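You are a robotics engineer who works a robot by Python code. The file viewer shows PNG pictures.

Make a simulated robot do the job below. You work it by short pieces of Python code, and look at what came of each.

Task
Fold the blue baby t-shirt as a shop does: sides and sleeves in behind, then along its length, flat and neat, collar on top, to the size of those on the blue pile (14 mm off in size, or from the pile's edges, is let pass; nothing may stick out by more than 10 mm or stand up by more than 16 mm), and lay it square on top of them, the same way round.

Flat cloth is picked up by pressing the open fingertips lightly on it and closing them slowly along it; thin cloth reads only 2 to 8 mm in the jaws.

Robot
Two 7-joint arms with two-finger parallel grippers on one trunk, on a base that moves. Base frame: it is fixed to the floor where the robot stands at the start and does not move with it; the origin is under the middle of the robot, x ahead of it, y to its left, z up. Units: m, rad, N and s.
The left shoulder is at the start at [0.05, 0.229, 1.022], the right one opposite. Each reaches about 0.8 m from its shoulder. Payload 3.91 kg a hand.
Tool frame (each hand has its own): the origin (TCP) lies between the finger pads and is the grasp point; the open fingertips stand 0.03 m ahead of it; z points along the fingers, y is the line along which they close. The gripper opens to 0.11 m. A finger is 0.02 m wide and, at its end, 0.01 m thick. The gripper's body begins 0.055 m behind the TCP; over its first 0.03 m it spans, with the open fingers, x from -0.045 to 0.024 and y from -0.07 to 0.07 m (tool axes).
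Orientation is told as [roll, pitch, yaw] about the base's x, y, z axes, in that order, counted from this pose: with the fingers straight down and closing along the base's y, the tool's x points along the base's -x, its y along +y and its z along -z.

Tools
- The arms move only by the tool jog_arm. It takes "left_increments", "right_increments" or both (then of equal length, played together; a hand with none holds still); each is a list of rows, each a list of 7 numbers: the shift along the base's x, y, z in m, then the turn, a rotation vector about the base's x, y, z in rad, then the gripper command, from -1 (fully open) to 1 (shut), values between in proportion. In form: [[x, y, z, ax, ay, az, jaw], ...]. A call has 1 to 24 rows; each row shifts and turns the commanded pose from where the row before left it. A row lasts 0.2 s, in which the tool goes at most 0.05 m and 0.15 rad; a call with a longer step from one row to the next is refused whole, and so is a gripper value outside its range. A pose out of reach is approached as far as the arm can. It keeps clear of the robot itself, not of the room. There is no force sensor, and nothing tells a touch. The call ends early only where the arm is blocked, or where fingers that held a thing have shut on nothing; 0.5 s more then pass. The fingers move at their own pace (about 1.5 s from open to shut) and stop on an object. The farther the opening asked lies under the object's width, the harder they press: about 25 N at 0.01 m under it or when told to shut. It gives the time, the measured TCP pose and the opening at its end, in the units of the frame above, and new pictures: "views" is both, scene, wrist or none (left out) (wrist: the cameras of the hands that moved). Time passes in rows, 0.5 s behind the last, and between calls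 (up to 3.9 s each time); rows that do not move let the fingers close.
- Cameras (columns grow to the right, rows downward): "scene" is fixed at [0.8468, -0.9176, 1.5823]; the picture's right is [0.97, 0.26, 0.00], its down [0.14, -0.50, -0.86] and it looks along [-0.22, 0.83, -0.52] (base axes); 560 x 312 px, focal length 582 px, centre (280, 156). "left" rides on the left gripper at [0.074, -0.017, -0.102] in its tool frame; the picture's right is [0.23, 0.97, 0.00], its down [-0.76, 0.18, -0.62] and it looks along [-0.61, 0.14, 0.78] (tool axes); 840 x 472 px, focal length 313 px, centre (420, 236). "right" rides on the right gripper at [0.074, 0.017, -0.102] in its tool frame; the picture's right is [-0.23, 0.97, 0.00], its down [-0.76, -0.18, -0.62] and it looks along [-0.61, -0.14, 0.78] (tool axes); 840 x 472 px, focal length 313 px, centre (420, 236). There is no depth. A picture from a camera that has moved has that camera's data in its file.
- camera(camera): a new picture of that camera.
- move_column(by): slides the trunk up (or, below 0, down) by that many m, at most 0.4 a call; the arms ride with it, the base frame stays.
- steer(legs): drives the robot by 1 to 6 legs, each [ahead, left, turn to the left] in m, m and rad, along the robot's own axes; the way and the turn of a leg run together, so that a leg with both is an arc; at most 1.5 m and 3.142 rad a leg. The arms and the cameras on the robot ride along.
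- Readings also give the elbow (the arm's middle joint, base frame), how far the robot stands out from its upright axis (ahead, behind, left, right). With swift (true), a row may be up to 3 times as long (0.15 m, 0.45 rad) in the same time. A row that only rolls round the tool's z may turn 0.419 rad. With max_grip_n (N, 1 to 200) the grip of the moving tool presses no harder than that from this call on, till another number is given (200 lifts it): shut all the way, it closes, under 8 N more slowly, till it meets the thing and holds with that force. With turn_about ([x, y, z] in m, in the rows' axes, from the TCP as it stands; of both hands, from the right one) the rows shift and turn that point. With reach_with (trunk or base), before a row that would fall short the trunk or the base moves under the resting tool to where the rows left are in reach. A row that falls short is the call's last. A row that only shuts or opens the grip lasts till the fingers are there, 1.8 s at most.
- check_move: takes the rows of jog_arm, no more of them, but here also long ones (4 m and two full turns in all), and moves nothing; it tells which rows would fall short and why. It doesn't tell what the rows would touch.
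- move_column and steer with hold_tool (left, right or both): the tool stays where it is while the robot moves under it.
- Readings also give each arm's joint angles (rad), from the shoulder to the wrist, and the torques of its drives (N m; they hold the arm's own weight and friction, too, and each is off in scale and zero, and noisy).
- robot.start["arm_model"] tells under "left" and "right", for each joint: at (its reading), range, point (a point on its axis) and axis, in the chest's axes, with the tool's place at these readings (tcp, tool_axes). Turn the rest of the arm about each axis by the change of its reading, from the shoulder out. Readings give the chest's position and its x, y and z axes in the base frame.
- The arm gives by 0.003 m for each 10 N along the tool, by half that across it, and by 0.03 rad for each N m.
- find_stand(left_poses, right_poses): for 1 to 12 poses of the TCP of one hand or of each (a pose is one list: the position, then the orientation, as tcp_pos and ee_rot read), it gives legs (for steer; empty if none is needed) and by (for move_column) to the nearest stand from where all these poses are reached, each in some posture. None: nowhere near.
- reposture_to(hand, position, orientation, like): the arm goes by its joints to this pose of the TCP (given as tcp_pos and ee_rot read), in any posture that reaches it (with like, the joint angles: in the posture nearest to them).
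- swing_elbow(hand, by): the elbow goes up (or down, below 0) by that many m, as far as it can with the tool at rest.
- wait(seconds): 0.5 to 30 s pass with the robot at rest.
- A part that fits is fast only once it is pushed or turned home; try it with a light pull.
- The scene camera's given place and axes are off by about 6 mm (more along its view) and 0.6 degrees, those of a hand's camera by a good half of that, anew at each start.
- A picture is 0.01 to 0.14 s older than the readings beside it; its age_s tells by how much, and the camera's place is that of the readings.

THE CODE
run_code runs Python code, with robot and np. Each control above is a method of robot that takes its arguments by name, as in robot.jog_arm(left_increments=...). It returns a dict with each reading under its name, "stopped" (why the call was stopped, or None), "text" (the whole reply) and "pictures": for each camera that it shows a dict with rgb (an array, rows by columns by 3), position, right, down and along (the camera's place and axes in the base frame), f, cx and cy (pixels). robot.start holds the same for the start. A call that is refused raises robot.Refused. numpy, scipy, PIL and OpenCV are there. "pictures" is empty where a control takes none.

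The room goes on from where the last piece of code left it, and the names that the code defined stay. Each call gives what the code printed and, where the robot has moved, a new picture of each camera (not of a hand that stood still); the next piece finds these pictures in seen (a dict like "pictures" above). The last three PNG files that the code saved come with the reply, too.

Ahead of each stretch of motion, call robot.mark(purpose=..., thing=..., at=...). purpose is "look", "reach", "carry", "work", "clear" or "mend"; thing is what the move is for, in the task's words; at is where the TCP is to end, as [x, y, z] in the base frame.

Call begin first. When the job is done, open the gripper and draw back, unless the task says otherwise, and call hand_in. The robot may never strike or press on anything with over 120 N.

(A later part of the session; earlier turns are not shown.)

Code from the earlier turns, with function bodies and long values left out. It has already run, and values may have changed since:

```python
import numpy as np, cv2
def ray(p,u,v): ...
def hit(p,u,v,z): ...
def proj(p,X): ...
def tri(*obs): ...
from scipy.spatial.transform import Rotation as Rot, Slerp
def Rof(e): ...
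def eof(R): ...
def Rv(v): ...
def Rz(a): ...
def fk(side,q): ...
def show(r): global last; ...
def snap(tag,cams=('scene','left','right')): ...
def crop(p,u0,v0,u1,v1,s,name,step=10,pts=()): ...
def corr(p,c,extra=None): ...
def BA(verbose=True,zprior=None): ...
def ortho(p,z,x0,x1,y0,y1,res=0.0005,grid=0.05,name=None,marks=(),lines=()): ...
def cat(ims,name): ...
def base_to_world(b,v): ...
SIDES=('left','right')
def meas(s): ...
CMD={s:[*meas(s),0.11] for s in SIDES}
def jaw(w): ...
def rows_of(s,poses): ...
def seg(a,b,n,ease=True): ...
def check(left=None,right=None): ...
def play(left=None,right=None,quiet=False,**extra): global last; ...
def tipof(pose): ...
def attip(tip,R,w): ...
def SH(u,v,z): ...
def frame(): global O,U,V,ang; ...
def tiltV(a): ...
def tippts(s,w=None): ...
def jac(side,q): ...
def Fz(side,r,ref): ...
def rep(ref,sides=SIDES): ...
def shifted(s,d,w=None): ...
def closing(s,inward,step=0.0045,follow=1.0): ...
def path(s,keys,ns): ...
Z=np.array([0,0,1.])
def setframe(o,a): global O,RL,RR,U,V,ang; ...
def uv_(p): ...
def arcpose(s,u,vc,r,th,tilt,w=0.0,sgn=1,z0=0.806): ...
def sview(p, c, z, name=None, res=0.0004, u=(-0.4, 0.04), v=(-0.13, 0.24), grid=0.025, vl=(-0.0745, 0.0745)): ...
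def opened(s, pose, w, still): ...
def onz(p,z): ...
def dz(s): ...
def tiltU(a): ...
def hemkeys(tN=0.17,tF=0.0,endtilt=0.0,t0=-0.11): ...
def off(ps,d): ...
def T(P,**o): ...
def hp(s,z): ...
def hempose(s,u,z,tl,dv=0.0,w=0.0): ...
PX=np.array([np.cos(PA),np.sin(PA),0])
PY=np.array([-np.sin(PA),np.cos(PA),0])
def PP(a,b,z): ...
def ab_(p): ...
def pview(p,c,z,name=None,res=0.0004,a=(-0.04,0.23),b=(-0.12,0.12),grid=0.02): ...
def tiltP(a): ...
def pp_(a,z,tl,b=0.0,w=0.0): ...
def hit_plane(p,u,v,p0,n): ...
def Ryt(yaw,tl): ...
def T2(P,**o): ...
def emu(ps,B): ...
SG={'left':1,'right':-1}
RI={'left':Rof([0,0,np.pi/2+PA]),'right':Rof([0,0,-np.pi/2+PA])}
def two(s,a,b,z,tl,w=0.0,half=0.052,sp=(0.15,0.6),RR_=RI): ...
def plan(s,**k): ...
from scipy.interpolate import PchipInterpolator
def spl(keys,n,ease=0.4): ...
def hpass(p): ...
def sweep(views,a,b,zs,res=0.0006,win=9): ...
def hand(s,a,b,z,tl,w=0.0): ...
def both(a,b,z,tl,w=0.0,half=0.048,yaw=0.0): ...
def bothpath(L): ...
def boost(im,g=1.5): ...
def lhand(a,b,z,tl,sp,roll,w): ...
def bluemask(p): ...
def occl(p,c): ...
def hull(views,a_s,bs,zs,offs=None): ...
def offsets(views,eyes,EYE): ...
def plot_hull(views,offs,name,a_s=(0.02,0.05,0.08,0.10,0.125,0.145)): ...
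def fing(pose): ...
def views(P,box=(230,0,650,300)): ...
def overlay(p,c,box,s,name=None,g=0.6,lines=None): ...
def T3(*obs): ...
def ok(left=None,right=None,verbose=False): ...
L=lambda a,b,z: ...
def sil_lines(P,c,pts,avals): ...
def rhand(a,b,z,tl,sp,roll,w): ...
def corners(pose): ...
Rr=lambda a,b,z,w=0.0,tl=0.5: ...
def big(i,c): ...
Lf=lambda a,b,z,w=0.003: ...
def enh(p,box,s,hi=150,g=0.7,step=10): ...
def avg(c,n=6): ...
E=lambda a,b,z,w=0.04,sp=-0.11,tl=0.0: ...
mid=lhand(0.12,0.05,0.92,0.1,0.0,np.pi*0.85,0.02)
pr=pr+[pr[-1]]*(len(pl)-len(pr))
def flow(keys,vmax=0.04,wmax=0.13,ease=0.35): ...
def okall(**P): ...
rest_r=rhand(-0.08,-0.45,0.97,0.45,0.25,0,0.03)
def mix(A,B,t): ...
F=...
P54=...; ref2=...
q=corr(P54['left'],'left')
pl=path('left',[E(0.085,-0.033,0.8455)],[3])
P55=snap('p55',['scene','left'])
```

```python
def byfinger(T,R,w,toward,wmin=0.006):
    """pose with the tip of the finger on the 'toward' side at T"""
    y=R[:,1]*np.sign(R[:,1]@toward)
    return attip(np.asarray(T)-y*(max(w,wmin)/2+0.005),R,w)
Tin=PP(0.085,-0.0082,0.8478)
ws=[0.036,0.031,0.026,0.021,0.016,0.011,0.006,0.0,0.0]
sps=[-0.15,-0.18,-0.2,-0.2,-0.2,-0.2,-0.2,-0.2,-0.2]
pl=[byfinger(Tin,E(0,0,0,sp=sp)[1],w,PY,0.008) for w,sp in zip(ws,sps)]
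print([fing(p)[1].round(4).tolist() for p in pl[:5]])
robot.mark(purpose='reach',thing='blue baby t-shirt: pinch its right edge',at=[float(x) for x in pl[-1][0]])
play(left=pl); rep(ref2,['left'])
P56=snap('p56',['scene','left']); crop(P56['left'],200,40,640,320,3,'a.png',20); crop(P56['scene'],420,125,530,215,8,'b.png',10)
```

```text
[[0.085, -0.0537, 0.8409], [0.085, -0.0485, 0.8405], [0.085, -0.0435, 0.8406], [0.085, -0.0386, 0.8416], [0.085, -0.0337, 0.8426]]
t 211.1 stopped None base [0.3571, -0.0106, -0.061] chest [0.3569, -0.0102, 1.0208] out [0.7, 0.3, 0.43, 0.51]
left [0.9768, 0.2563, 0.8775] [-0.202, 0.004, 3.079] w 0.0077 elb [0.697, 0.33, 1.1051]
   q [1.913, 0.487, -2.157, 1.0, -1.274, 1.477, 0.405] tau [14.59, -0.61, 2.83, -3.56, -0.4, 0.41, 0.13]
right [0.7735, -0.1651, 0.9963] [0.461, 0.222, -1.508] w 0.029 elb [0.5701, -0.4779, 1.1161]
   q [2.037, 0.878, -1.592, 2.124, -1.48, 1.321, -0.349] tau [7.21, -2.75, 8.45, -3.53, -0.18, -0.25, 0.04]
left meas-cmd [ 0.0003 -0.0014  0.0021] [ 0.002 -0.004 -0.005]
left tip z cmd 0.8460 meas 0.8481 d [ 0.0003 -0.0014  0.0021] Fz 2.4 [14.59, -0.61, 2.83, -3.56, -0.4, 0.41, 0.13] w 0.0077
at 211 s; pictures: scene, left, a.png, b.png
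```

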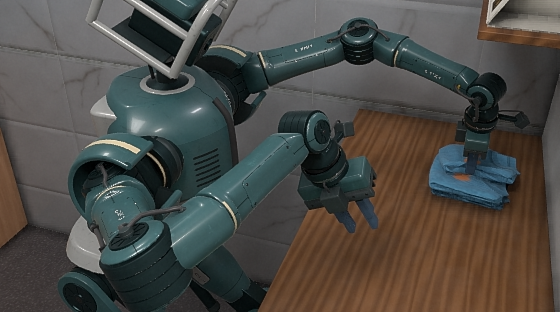

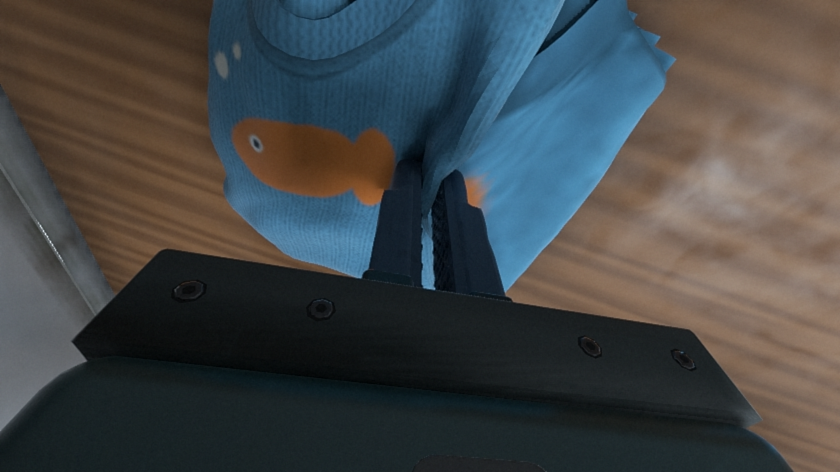

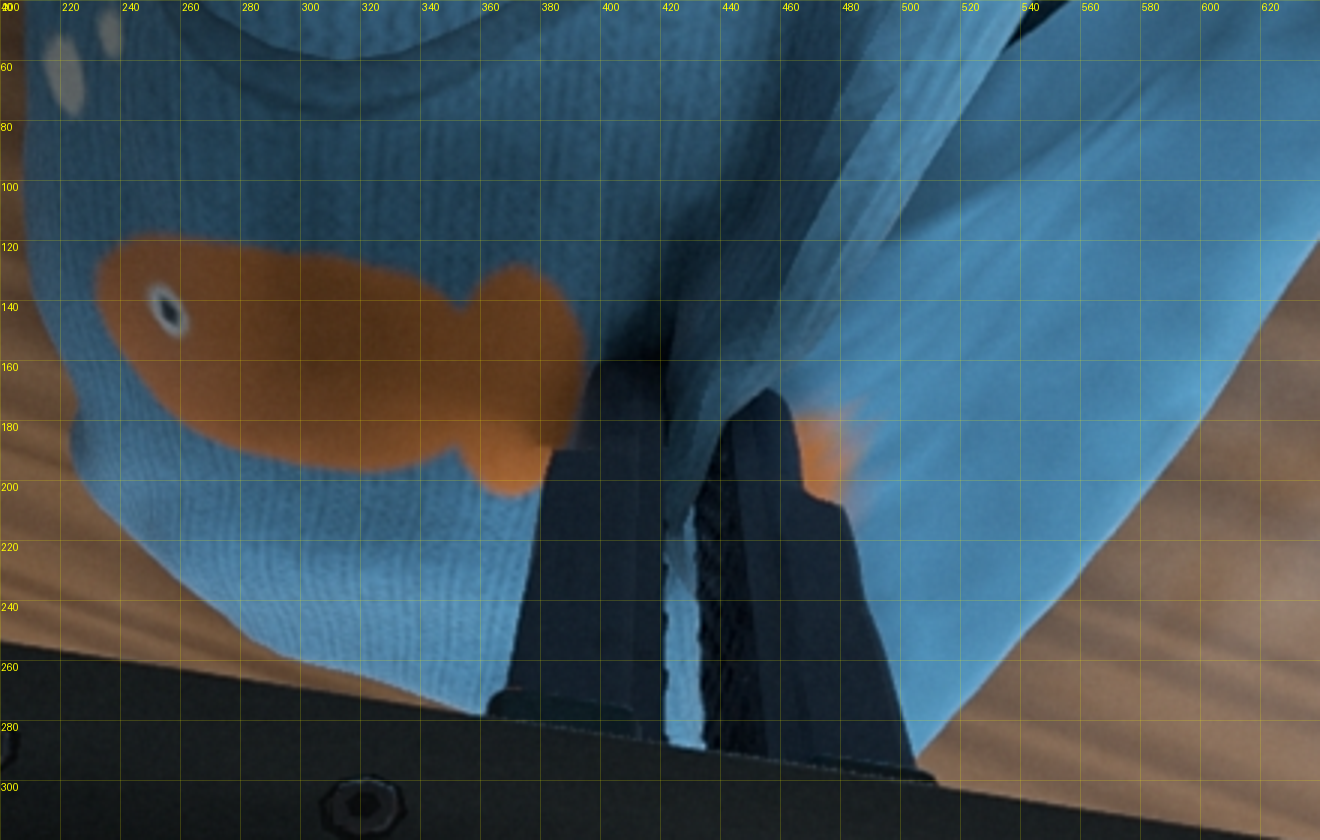

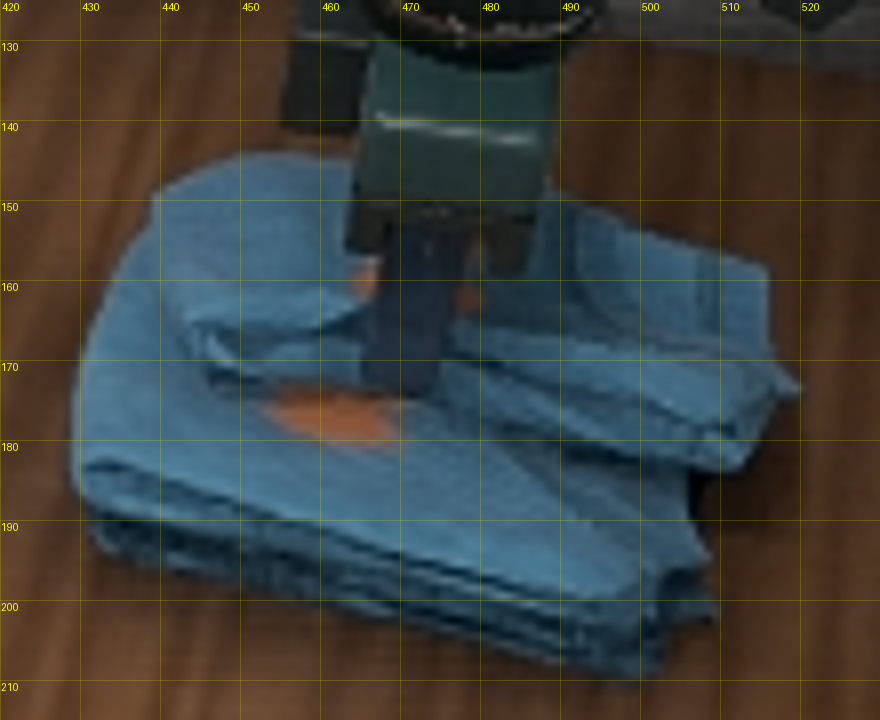

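```python
for sp in (-0.2,-0.1,0.0): print(sp,ok(left=[E(0.07,-0.09,0.87,0,-0.2),E(0.04,-0.2,0.85,0,sp),E(0.005,-0.315,0.808,0,sp)]))
F=flow({'left':[E(0.084,-0.028,0.862,0,-0.2),E(0.068,-0.09,0.872,0,-0.2)]},vmax=0.014)
robot.mark(purpose='mend',thing='blue baby t-shirt: take it back to the counter to refold',at=[float(x) for x in E(0.005,-0.315,0.808,0,-0.1)[0]])
play(**F)
P57=snap('p57',['scene','left']); cat([crop(P56['scene'],410,125,530,225,6,None,10),crop(P57['scene'],410,125,530,225,6,None,10)],'b.png')
```

```text
-0.2 True
-0.1 True
0.0 True
t 212.9 stopped None base [0.3571, -0.0106, -0.061] chest [0.3571, -0.0101, 1.0208] out [0.69, 0.3, 0.41, 0.51]
left [0.9555, 0.1849, 0.9025] [-0.204, 0.003, 3.082] w 0.007 elb [0.6989, 0.3028, 1.1279]
   q [1.984, 0.396, -2.15, 1.105, -1.216, 1.511, 0.572] tau [15.35, -0.9, 4.06, -3.82, -0.15, 0.29, 0.09]
right [0.7737, -0.1649, 0.9963] [0.461, 0.222, -1.508] w 0.029 elb [0.5701, -0.4779, 1.1161]
   q [2.037, 0.878, -1.592, 2.124, -1.48, 1.321, -0.349] tau [7.14, -2.53, 8.26, -3.77, -0.12, -0.21, 0.07]
left meas-cmd [ 0.0001 -0.0009  0.0011] [ 0.004 -0.003 -0.002]
at 213 s; pictures: scene, left, b.png
```

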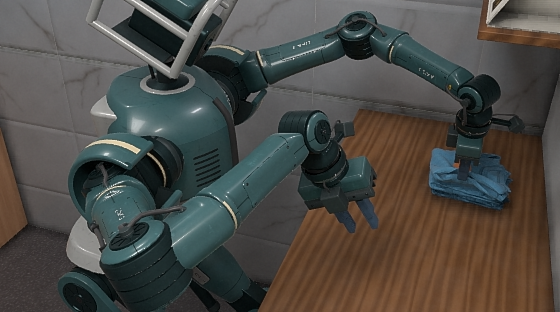

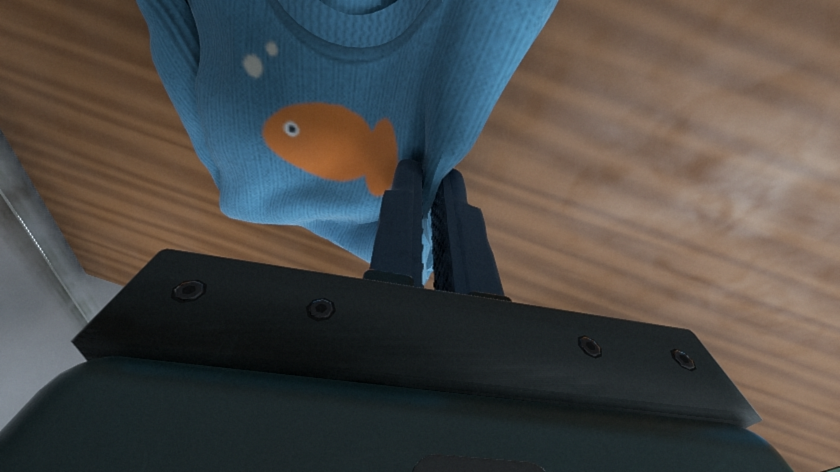

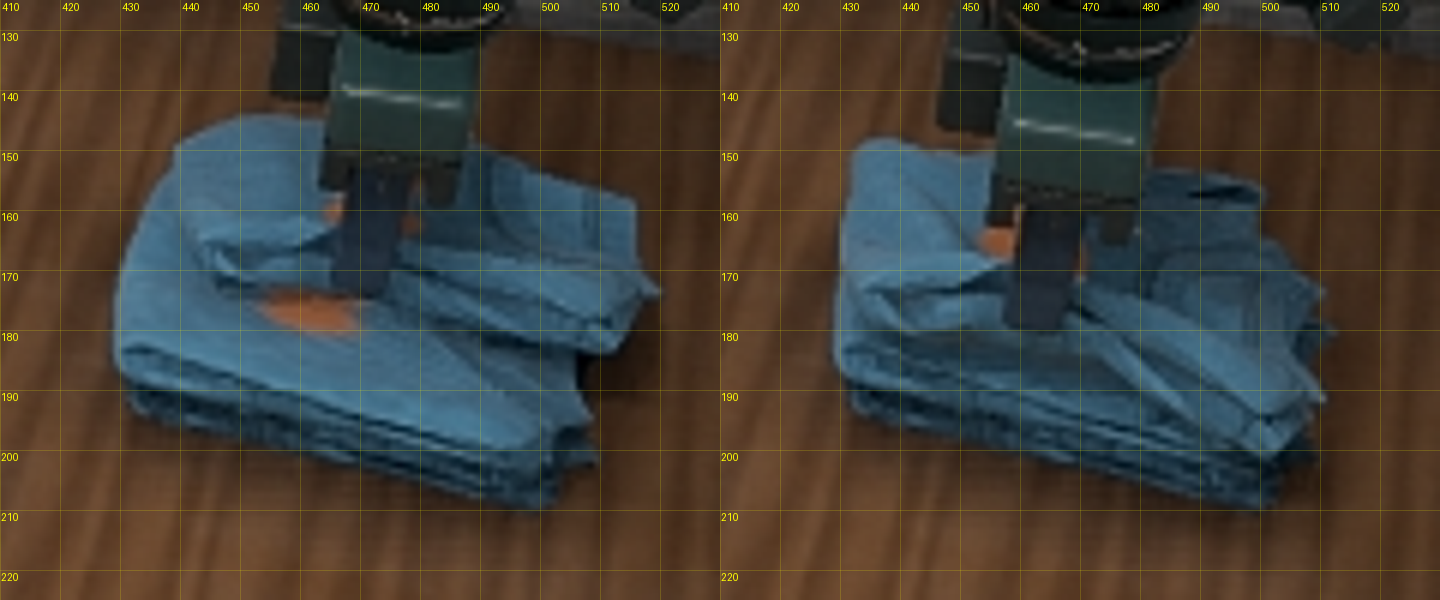

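```python
F=flow({'left':[E(0.06,-0.12,0.852,0,-0.25),E(0.052,-0.15,0.828,0,-0.25),E(0.043,-0.185,0.812,0,-0.25),E(0.005,-0.322,0.807,0,-0.2)]},vmax=0.018,ease=0.2)
if okall(**F):
    play(**F)
    P58=snap('p58',['scene','left','right']); crop(P58['scene'],330,125,530,290,5,'b.png',10)
```

```text
t 216.7 stopped None base [0.357, -0.0106, -0.061] chest [0.3573, -0.0099, 1.0212] out [0.62, 0.3, 0.3, 0.51]
left [0.8786, -0.0427, 0.8381] [-0.202, 0.004, 3.086] w 0.0073 elb [0.7169, 0.1629, 1.0999]
   q [1.861, -0.058, -2.07, 1.086, -1.168, 1.45, 1.019] tau [15.05, 1.31, 3.88, -3.15, -0.07, 0.19, 0.15]
right [0.7736, -0.1649, 0.9962] [0.461, 0.222, -1.508] w 0.029 elb [0.5701, -0.4779, 1.1161]
   q [2.035, 0.878, -1.593, 2.126, -1.482, 1.319, -0.347] tau [7.32, -2.6, 8.24, -3.87, -0.18, -0.24, 0.05]
left meas-cmd [-0.0005 -0.0005  0.0017] [ 0.002 -0.004  0.002]
at 217 s; pictures: scene, left, b.png
```

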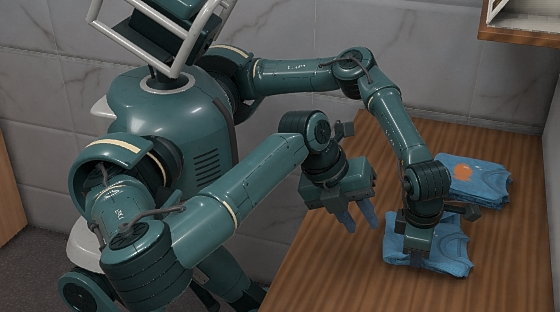

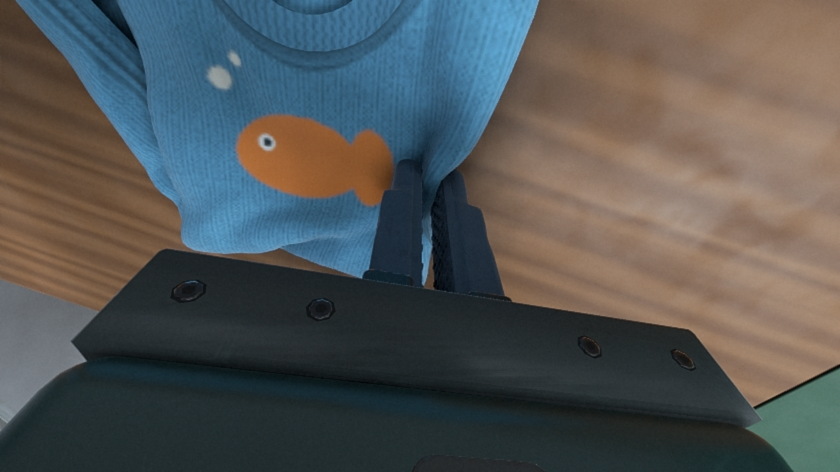

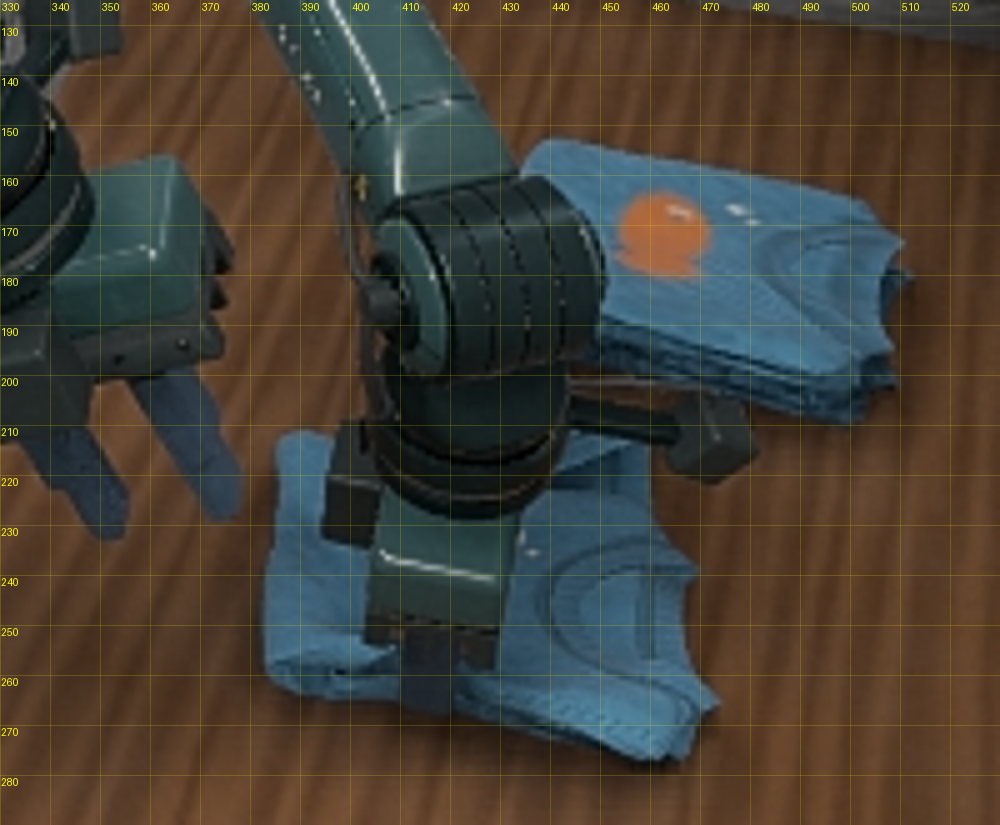

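```python
Tin=tipof(CMD['left'])+CMD['left'][1][:,1]*np.sign(CMD['left'][1][:,1]@PY)*(0.004+0.005)
Rr_=E(0,0,0,sp=-0.05)[1]
pl=[byfinger(Tin+Z*0.002,E(0,0,0,sp=-0.15)[1],0.018,PY),byfinger(Tin+Z*0.004,E(0,0,0,sp=-0.08)[1],0.032,PY),byfinger(Tin+Z*0.006,Rr_,0.036,PY),
    byfinger(Tin+Z*0.008-PY*0.012,Rr_,0.036,PY),byfinger(Tin+Z*0.009-PY*0.026,Rr_,0.036,PY),byfinger(Tin+Z*0.02-PY*0.036,Rr_,0.036,PY)]
robot.mark(purpose='clear',thing='blue baby t-shirt',at=[float(x) for x in pl[-1][0]])
play(left=pl,quiet=True)
HL=lhand(0.05,-0.16,0.93,0.2,0.25,0,0.03); HR=rhand(0.05,-0.37,0.93,0.2,0.3,0,0.03)
F=flow({'left':[lhand(0.01,-0.32,0.875,0.03,0.0,np.pi*0.42,0.034),HL],'right':[mix(CMD['right'],HR,0.05),HR]})
print(len(F['left']))
if okall(**F):
    robot.mark(purpose='mend',thing='blue baby t-shirt: its shoulders, to open it out',at=[float(x) for x in HL[0]])
    play(**F)
    P59=snap('p59'); crop(P59['scene'],330,125,530,290,5,'b.png',10)
    cat([pview(P59[s],s,0.81,None,0.0005,(-0.12,0.16),(-0.40,-0.08)) for s in SIDES],'a.png')
```

```text
13
t 221.6 stopped None base [0.357, -0.0106, -0.061] chest [0.3572, -0.01, 1.0212] out [0.61, 0.3, 0.48, 0.39]
left [0.9284, 0.1298, 0.9601] [-0.206, 0.246, 1.463] w 0.0304 elb [0.671, 0.3779, 1.1068]
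   q [1.929, 0.67, -1.747, 1.414, -1.246, 1.349, -0.866] tau [13.94, -1.16, 5.36, -2.82, 0.02, -0.14, 0.06]
right [0.9149, -0.0943, 0.958] [0.204, 0.297, -1.56] w 0.029 elb [0.67, -0.3632, 1.0932]
   q [1.822, 0.407, -1.595, 1.325, -1.33, 1.342, -0.684] tau [11.18, 0.45, 8.9, -1.42, 0.03, -0.26, 0.09]
left meas-cmd [ 0.     -0.0008  0.0016] [-0.001  0.     0.   ]
right meas-cmd [-0.0005  0.001  -0.0001] [0.003 0.005 0.008]
at 222 s; pictures: scene, right, left, b.png, a.png
```

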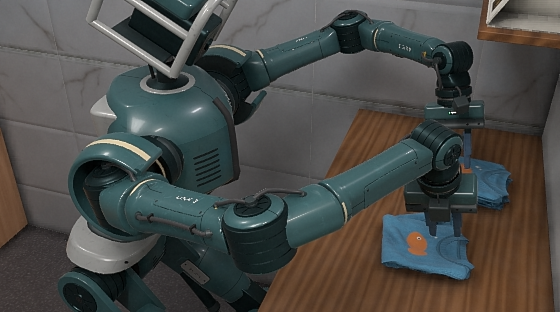

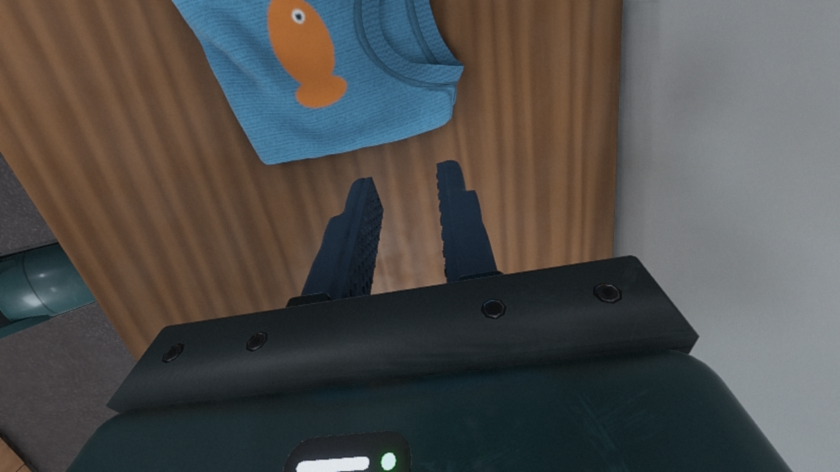

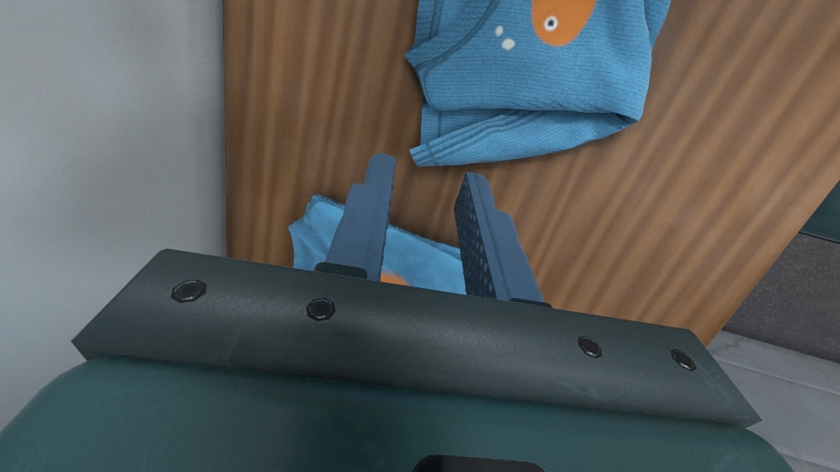

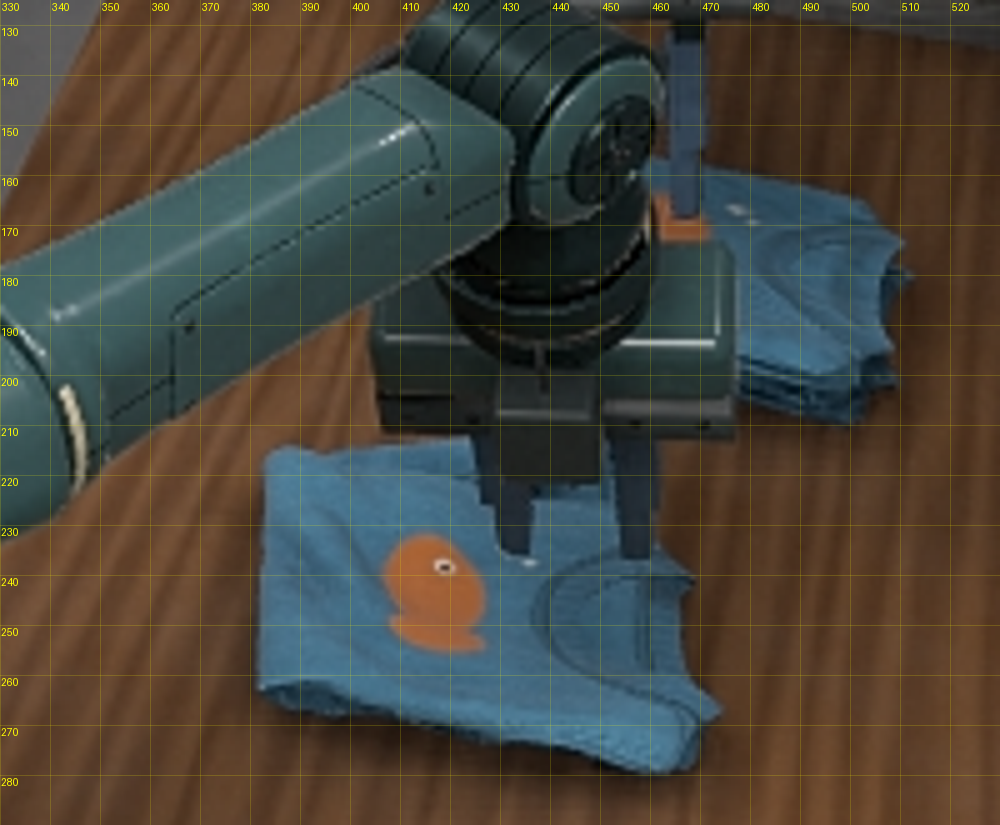

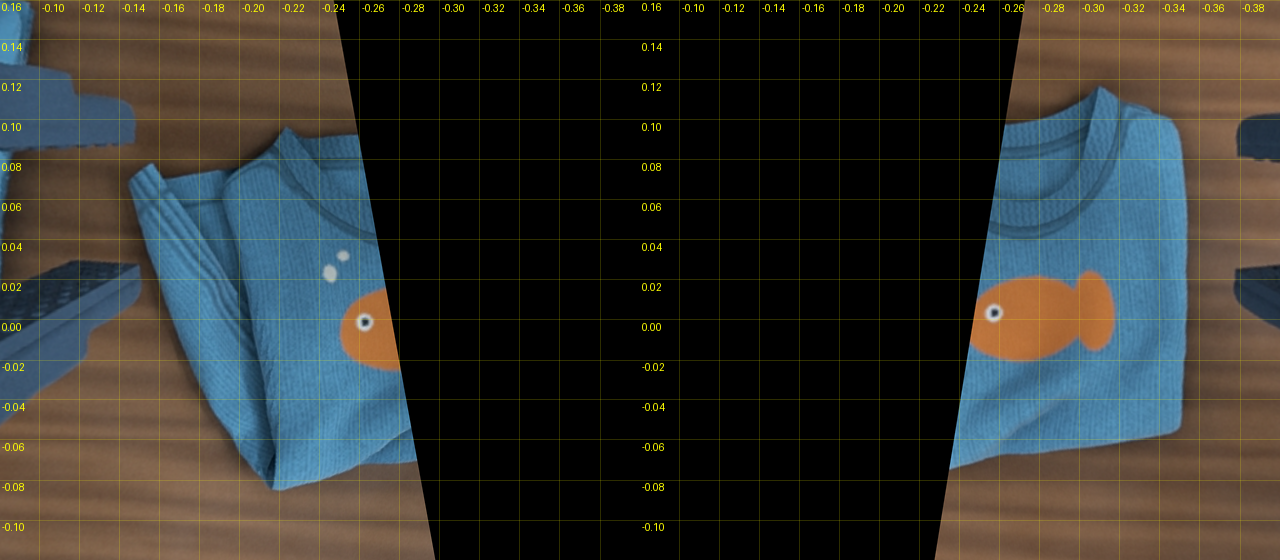

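```python
def H(s,a,b,z,tl,sp,yaw,w):
    return attip(PP(a,b,z),Rz(yaw)@tiltP(tl)@Rv(-PX*SG[s]*sp)@RI[s],w)
def dirP(yaw): return Rz(yaw)@PX
# pinch: rear pad fixed
yL,yR=0.30,0.03
def pin(s,edge,gather,yaw,z,tl,sp,w):
    T=PP(*edge,z)-dirP(yaw)*(gather+0.005)
    return byfinger(T,H(s,0,0,0,tl,sp,yaw,w)[1],w,-dirP(yaw),0.004)
gl=lambda z,w=0.03: pin('left',(0.088,-0.215),0.021,yL,z,0.07,0.22,w)
gr=lambda z,w=0.035: pin('right',(0.104,-0.333),0.026,yR,z,-0.04,0.35,w)
print(fing(gl(0.803)),fing(gr(0.806)))
arcL=[H('left',0.03,-0.225,0.90,0.0,0.22,0.25,0),H('left',-0.07,-0.24,0.96,-0.1,0.22,0.2,0),H('left',-0.17,-0.255,0.89,-0.3,0.22,0.15,0),H('left',-0.225,-0.262,0.812,-0.5,0.22,0.15,0)]
arcR=[H('right',0.045,-0.341,0.903,0.0,0.35,0.05,0),H('right',-0.055,-0.356,0.963,-0.1,0.35,0.08,0),H('right',-0.155,-0.371,0.893,-0.3,0.35,0.1,0),H('right',-0.21,-0.378,0.815,-0.5,0.35,0.1,0)]
print(ok(left=[gl(0.83),gl(0.803),gl(0.803,0)]+arcL,right=[gr(0.833),gr(0.806),gr(0.806,0)]+arcR))
```

```text
[array([ 0.1013, -0.2109,  0.8058]), array([ 0.0632, -0.2227,  0.803 ])] [array([ 0.073 , -0.3339,  0.806 ]), array([ 0.118 , -0.3326,  0.8042])]
True
at 222 s; pictures: scene
```

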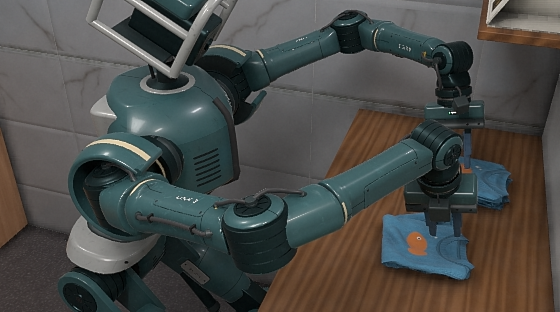

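```python
F=flow({'left':[gl(0.845),gl(0.8035)],'right':[gr(0.848),gr(0.8055)]},vmax=0.025)
if okall(**F):
    robot.mark(purpose='reach',thing='blue baby t-shirt: its shoulders',at=[float(x) for x in F['left'][-1][0]])
    ref3=last
    play(**F); rep(ref3)
    P60=snap('p60'); cat([crop(P60['left'],280,40,560,290,3,None,20),crop(P60['right'],280,40,560,290,3,None,20)],'a.png')
```

```text
t 223.3 stopped None base [0.357, -0.0106, -0.061] chest [0.3568, -0.0099, 1.0211] out [0.68, 0.3, 0.41, 0.3]
left [0.9582, 0.0695, 0.8361] [-0.073, 0.22, 1.794] w 0.0301 elb [0.7151, 0.306, 1.0619]
   q [1.733, 0.417, -1.864, 1.197, -1.293, 1.192, -0.553] tau [15.7, -0.01, 4.72, -2.21, 0.11, 0.15, 0.15]
right [0.9694, -0.0623, 0.8349] [-0.042, 0.356, -1.599] w 0.0336 elb [0.7038, -0.256, 1.0179]
   q [1.56, 0.052, -1.588, 0.616, -1.23, 1.412, -1.075] tau [10.53, -0.67, 4.17, -0.56, -0.07, -0.06, 0.04]
left meas-cmd [-0.0008 -0.0007  0.002 ] [-0.    -0.001 -0.003]
right meas-cmd [-0.0006  0.0007  0.0021] [ 0.006 -0.001  0.014]
left tip z cmd 0.8049 meas 0.8069 d [-0.0008 -0.0007  0.002 ] Fz -0.6 [15.7, -0.01, 4.72, -2.21, 0.11, 0.15, 0.15] w 0.0301
right tip z cmd 0.8046 meas 0.8068 d [-0.0006  0.0007  0.0021] Fz 5.7 [10.53, -0.67, 4.17, -0.56, -0.07, -0.06, 0.04] w 0.0336
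at 223 s; pictures: scene, right, left, a.png
```

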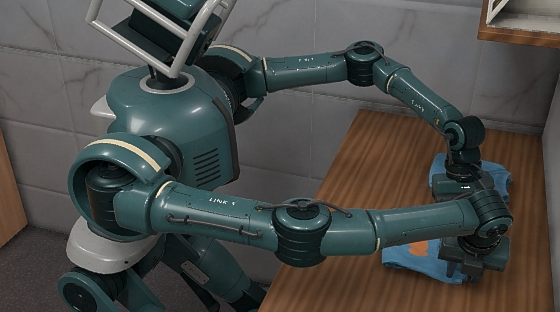

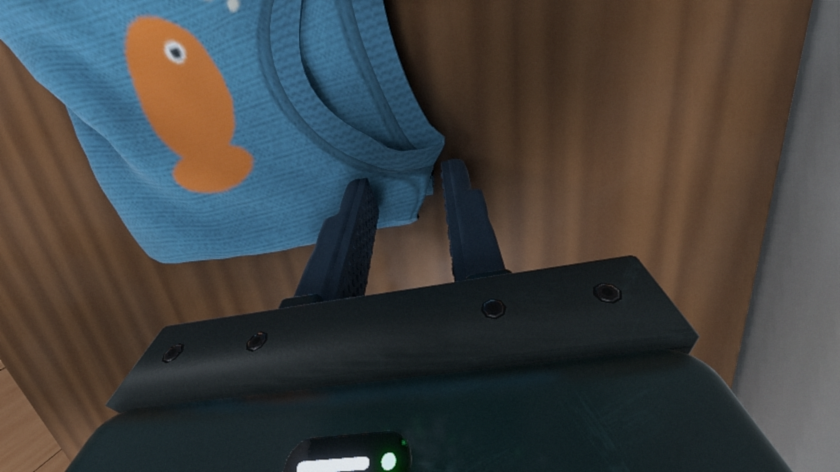

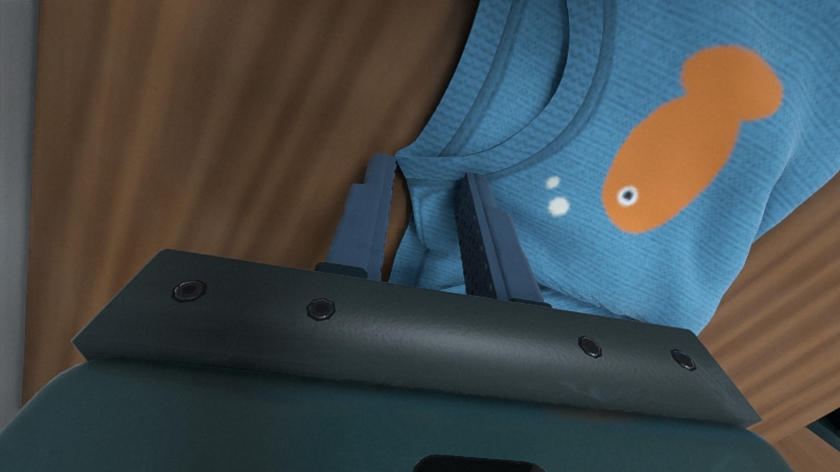

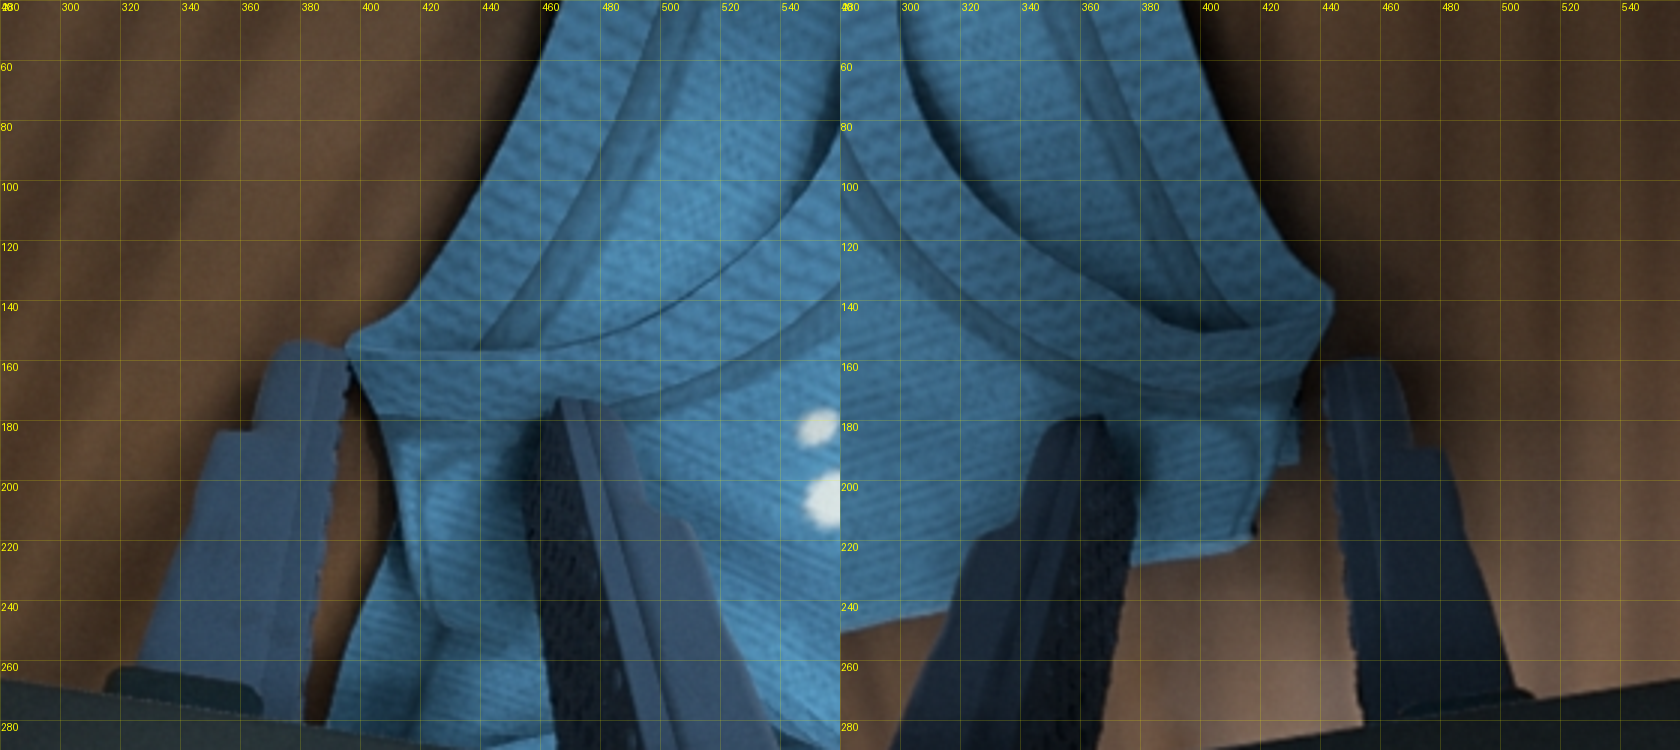

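```python
gr=lambda z,w=0.035,b=-0.340: pin('right',(0.103,b),0.026,yR,z,0.0,0.3,w)
pr=[gr(0.811,0.035,-0.334),gr(0.811),gr(0.8048)]
pl=[gl(0.8035),gl(0.803),gl(0.8027)]
for i,w in enumerate([0.029,0.024,0.019,0.014,0.009,0.004,0.0,0.0]):
    pr.append(gr(0.8048,w)); pl.append(gl(0.8027,min(0.03,w)))
play(left=pl,right=pr); rep(ref3)
P61=snap('p61'); cat([crop(P61['left'],280,40,560,290,3,None,20),crop(P61['right'],280,40,560,290,3,None,20)],'a.png')
```

```text
t 226.2 stopped None base [0.357, -0.0106, -0.061] chest [0.3571, -0.0099, 1.0209] out [0.65, 0.3, 0.42, 0.32]
left [0.9459, 0.0662, 0.834] [-0.07, 0.222, 1.796] w 0.0 elb [0.7131, 0.313, 1.0638]
   q [1.742, 0.442, -1.869, 1.269, -1.307, 1.176, -0.504] tau [14.64, 0.02, 4.47, -2.67, -0.18, 0.09, 0.07]
right [0.9515, -0.0676, 0.8345] [0.002, 0.304, -1.588] w 0.0028 elb [0.7, -0.2899, 1.024]
   q [1.585, 0.162, -1.625, 0.874, -1.285, 1.353, -0.93] tau [12.23, -0.52, 7.09, -0.82, 0.14, -0.01, -0.03]
left meas-cmd [-0.0006 -0.0009  0.0016] [-0.003  0.001 -0.002]
right meas-cmd [-0.0005  0.0005  0.001 ] [ 0.004 -0.002  0.01 ]
left tip z cmd 0.8032 meas 0.8048 d [-0.0006 -0.0009  0.0016] Fz 0.7 [14.64, 0.02, 4.47, -2.67, -0.18, 0.09, 0.07] w 0.0
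right tip z cmd 0.8048 meas 0.8059 d [-0.0005  0.0005  0.001 ] Fz 1.0 [12.23, -0.52, 7.09, -0.82, 0.14, -0.01, -0.03] w 0.0028
at 226 s; pictures: scene, right, left, a.png
```

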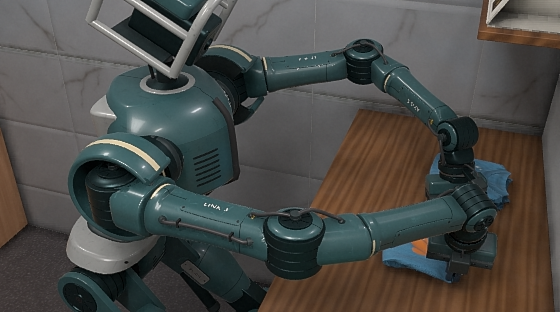

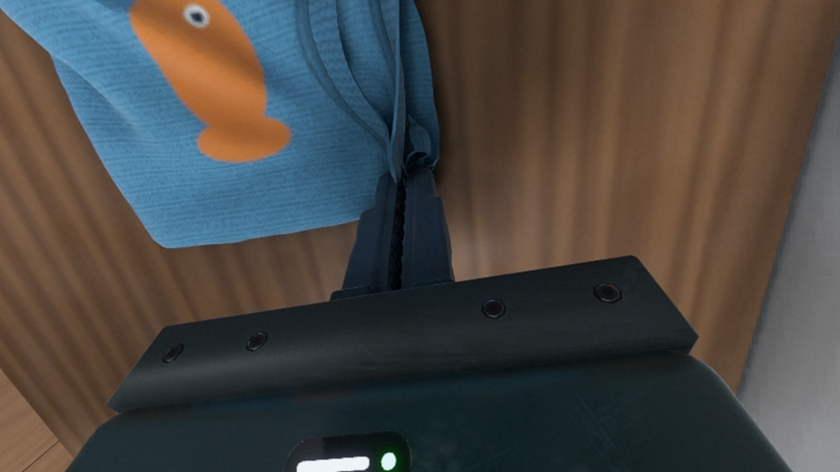

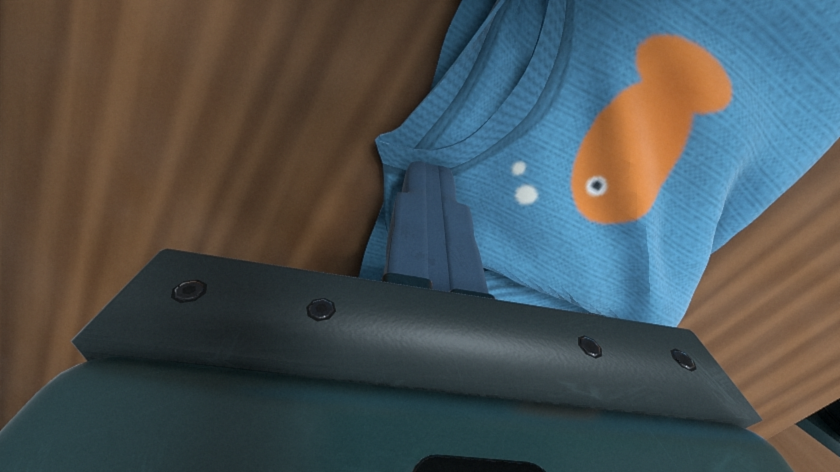

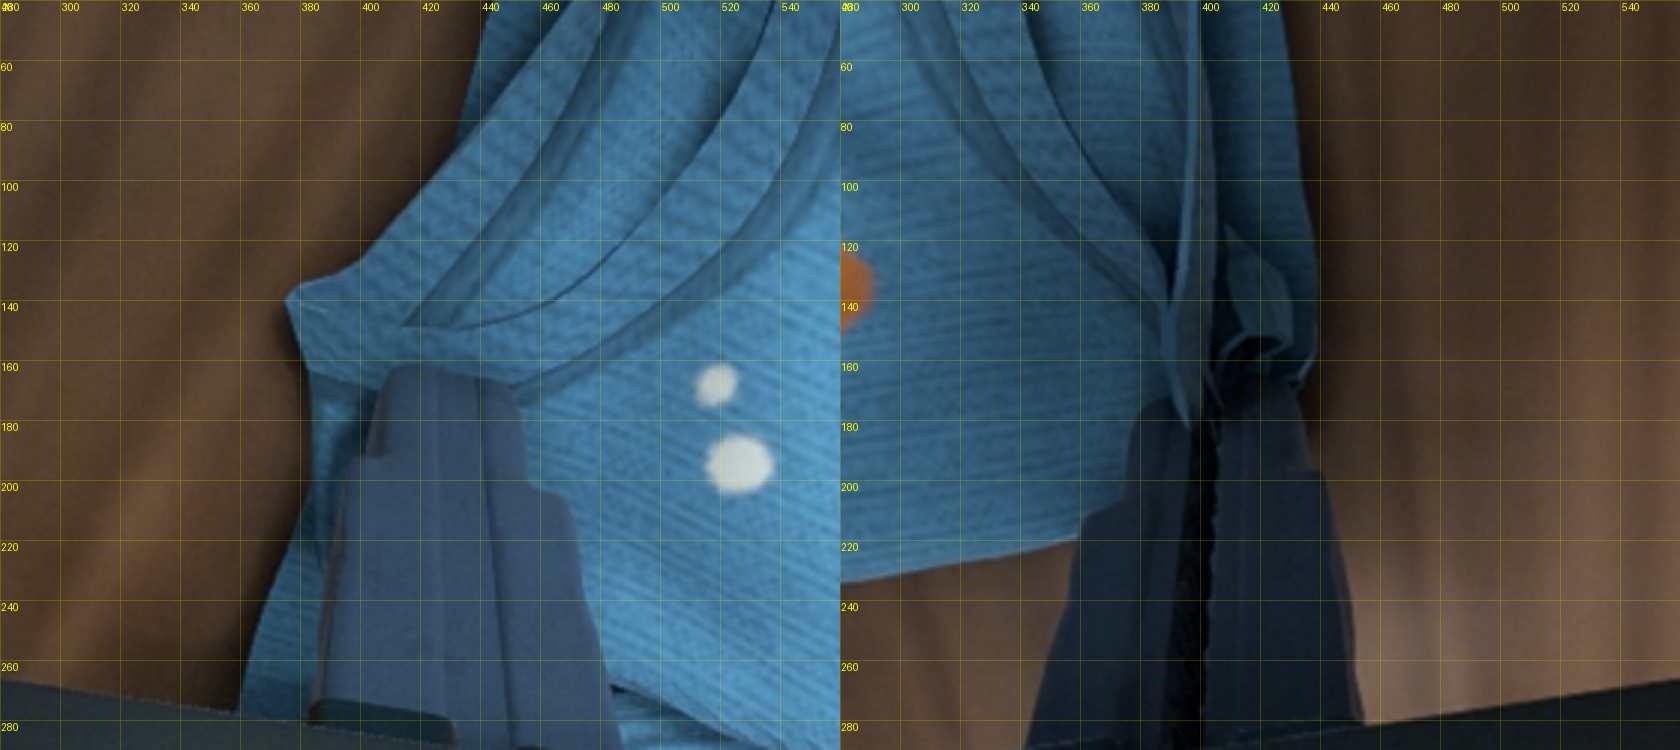

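```python
P62=snap('p62')
for s in SIDES: print(s,ab_(tipof(CMD[s])).round(4),ab_(tipof(meas(s))).round(4),last[s+'_width'])
q=corr(P62['left'],'left')
for n,(u,v) in dict(tip=(376,140),sh1=(384,165),sh2=(384,205),back=(400,126),back2=(430,82),hem1=(360,265),hem2=(384,205),hem3=(432,75),hem4=(442,40)).items():
    print(n,ab_(hit(q,u,v,0.804)).round(4))
cat([crop(P62['left'],280,0,560,290,3,None,20),crop(P62['right'],280,0,560,290,3,None,20)],'a.png')
```

```text
left [ 0.0698 -0.2206  0.8032] [ 0.0693 -0.2216  0.8048] 0.0
right [ 0.079  -0.3407  0.8048] [ 0.0784 -0.3402  0.8059] 0.0028
tip [ 0.0983 -0.2286  0.804 ]
sh1 [ 0.0901 -0.2203  0.804 ]
sh2 [ 0.0813 -0.2026  0.804 ]
back [ 0.0917 -0.2392  0.804 ]
back2 [ 0.089  -0.2608  0.804 ]
hem1 [ 0.0771 -0.1654  0.804 ]
hem2 [ 0.0813 -0.2026  0.804 ]
hem3 [ 0.0896 -0.2634  0.804 ]
hem4 [ 0.0924 -0.276   0.804 ]
at 226 s; pictures: a.png
```

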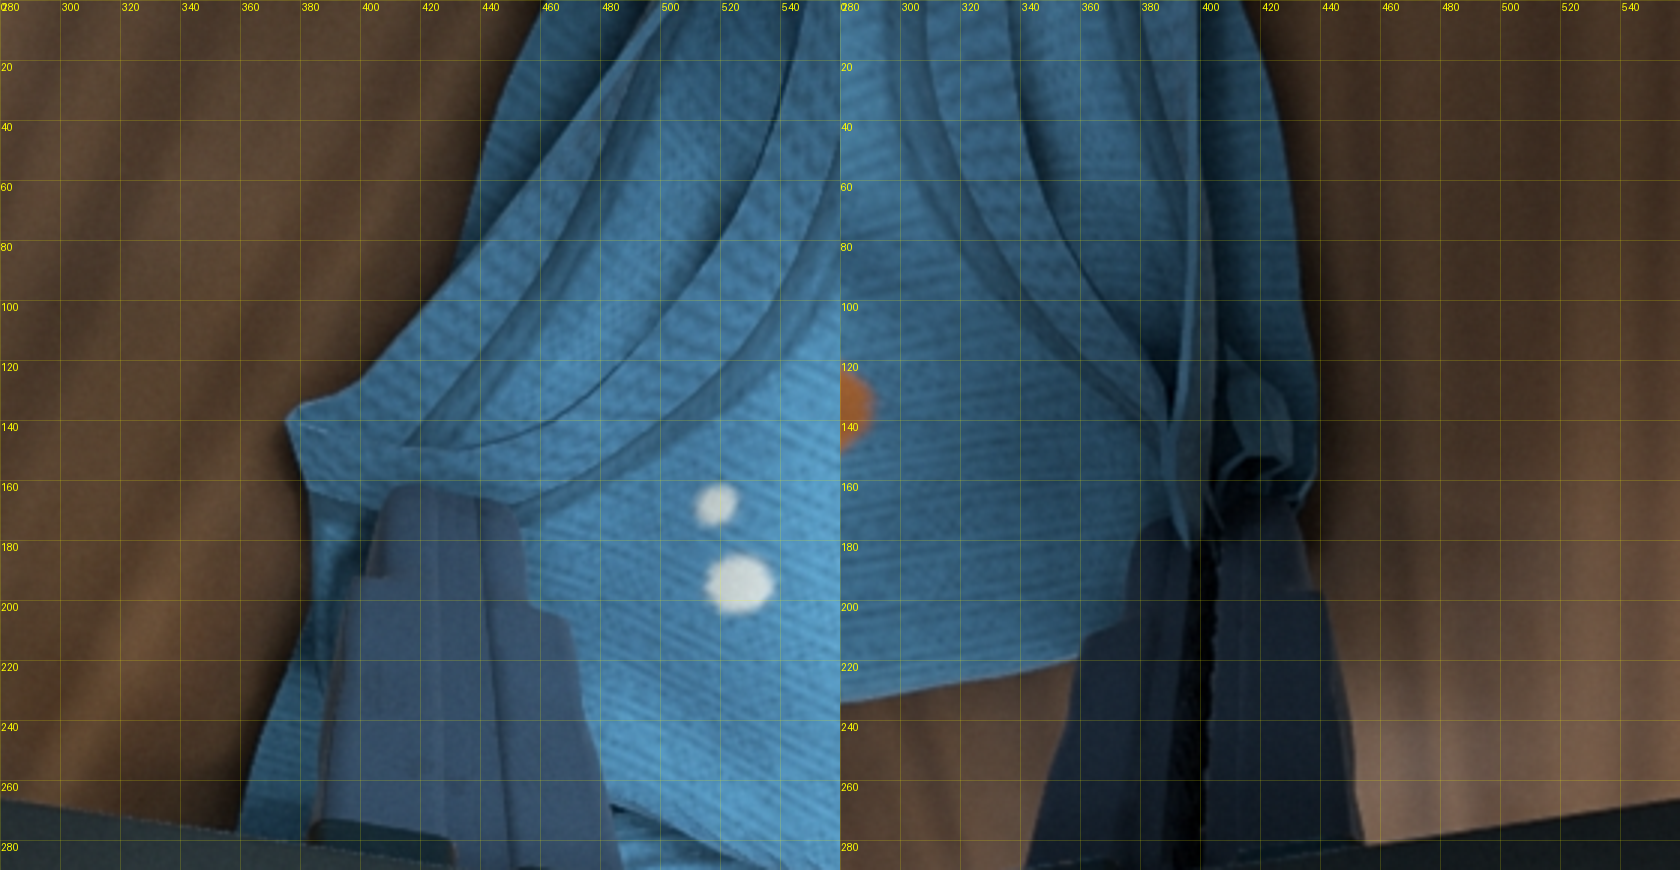

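```python
gl=lambda z,w=0.028,tl=-0.07: pin('left',(0.098,-0.2275),0.0195,0.15,z,tl,0.22,w)
print(fing(gl(0.800)))
up=shifted('left',np.array([0,0,0.009]),0.012)
pl=[up,mix(up,gl(0.816),0.6),gl(0.816),gl(0.812),gl(0.805),gl(0.7998)]
pl[1][2]=0.028
if ok(left=pl):
    robot.mark(purpose='mend',thing='blue baby t-shirt: its left collar tip, pinch again',at=[float(x) for x in pl[-1][0]])
    play(left=pl); rep(ref3,['left']); print(fing([*meas('left'),0.028]))
    P63=snap('p63',['left']); crop(P63['left'],280,40,560,290,4,'a.png',20)
```

```text
[array([ 0.1113, -0.2255,  0.7973]), array([ 0.0738, -0.2312,  0.8   ])]
t 227.9 stopped None base [0.357, -0.0106, -0.061] chest [0.3569, -0.0099, 1.0211] out [0.68, 0.3, 0.36, 0.32]
left [0.9735, 0.058, 0.8319] [0.077, 0.223, 1.678] w 0.028 elb [0.7281, 0.257, 1.0411]
   q [1.649, 0.257, -1.791, 0.827, -1.155, 1.391, -0.892] tau [14.62, 0.07, 2.66, -1.46, -0.13, 0.07, 0.12]
right [0.9513, -0.0677, 0.8342] [0.002, 0.304, -1.588] w 0.0028 elb [0.7, -0.291, 1.0239]
   q [1.583, 0.162, -1.625, 0.876, -1.286, 1.351, -0.93] tau [11.57, -0.7, 6.43, -0.38, 0.22, -0.03, -0.04]
left meas-cmd [-0.0002 -0.0009  0.0042] [-0.004  0.005 -0.002]
left tip z cmd 0.7985 meas 0.8027 d [-0.0002 -0.0009  0.0042] Fz 3.0 [14.62, 0.07, 2.66, -1.46, -0.13, 0.07, 0.12] w 0.028
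[array([ 0.111 , -0.2266,  0.8013]), array([ 0.0735, -0.2322,  0.8042])]
at 228 s; pictures: scene, left, a.png
```

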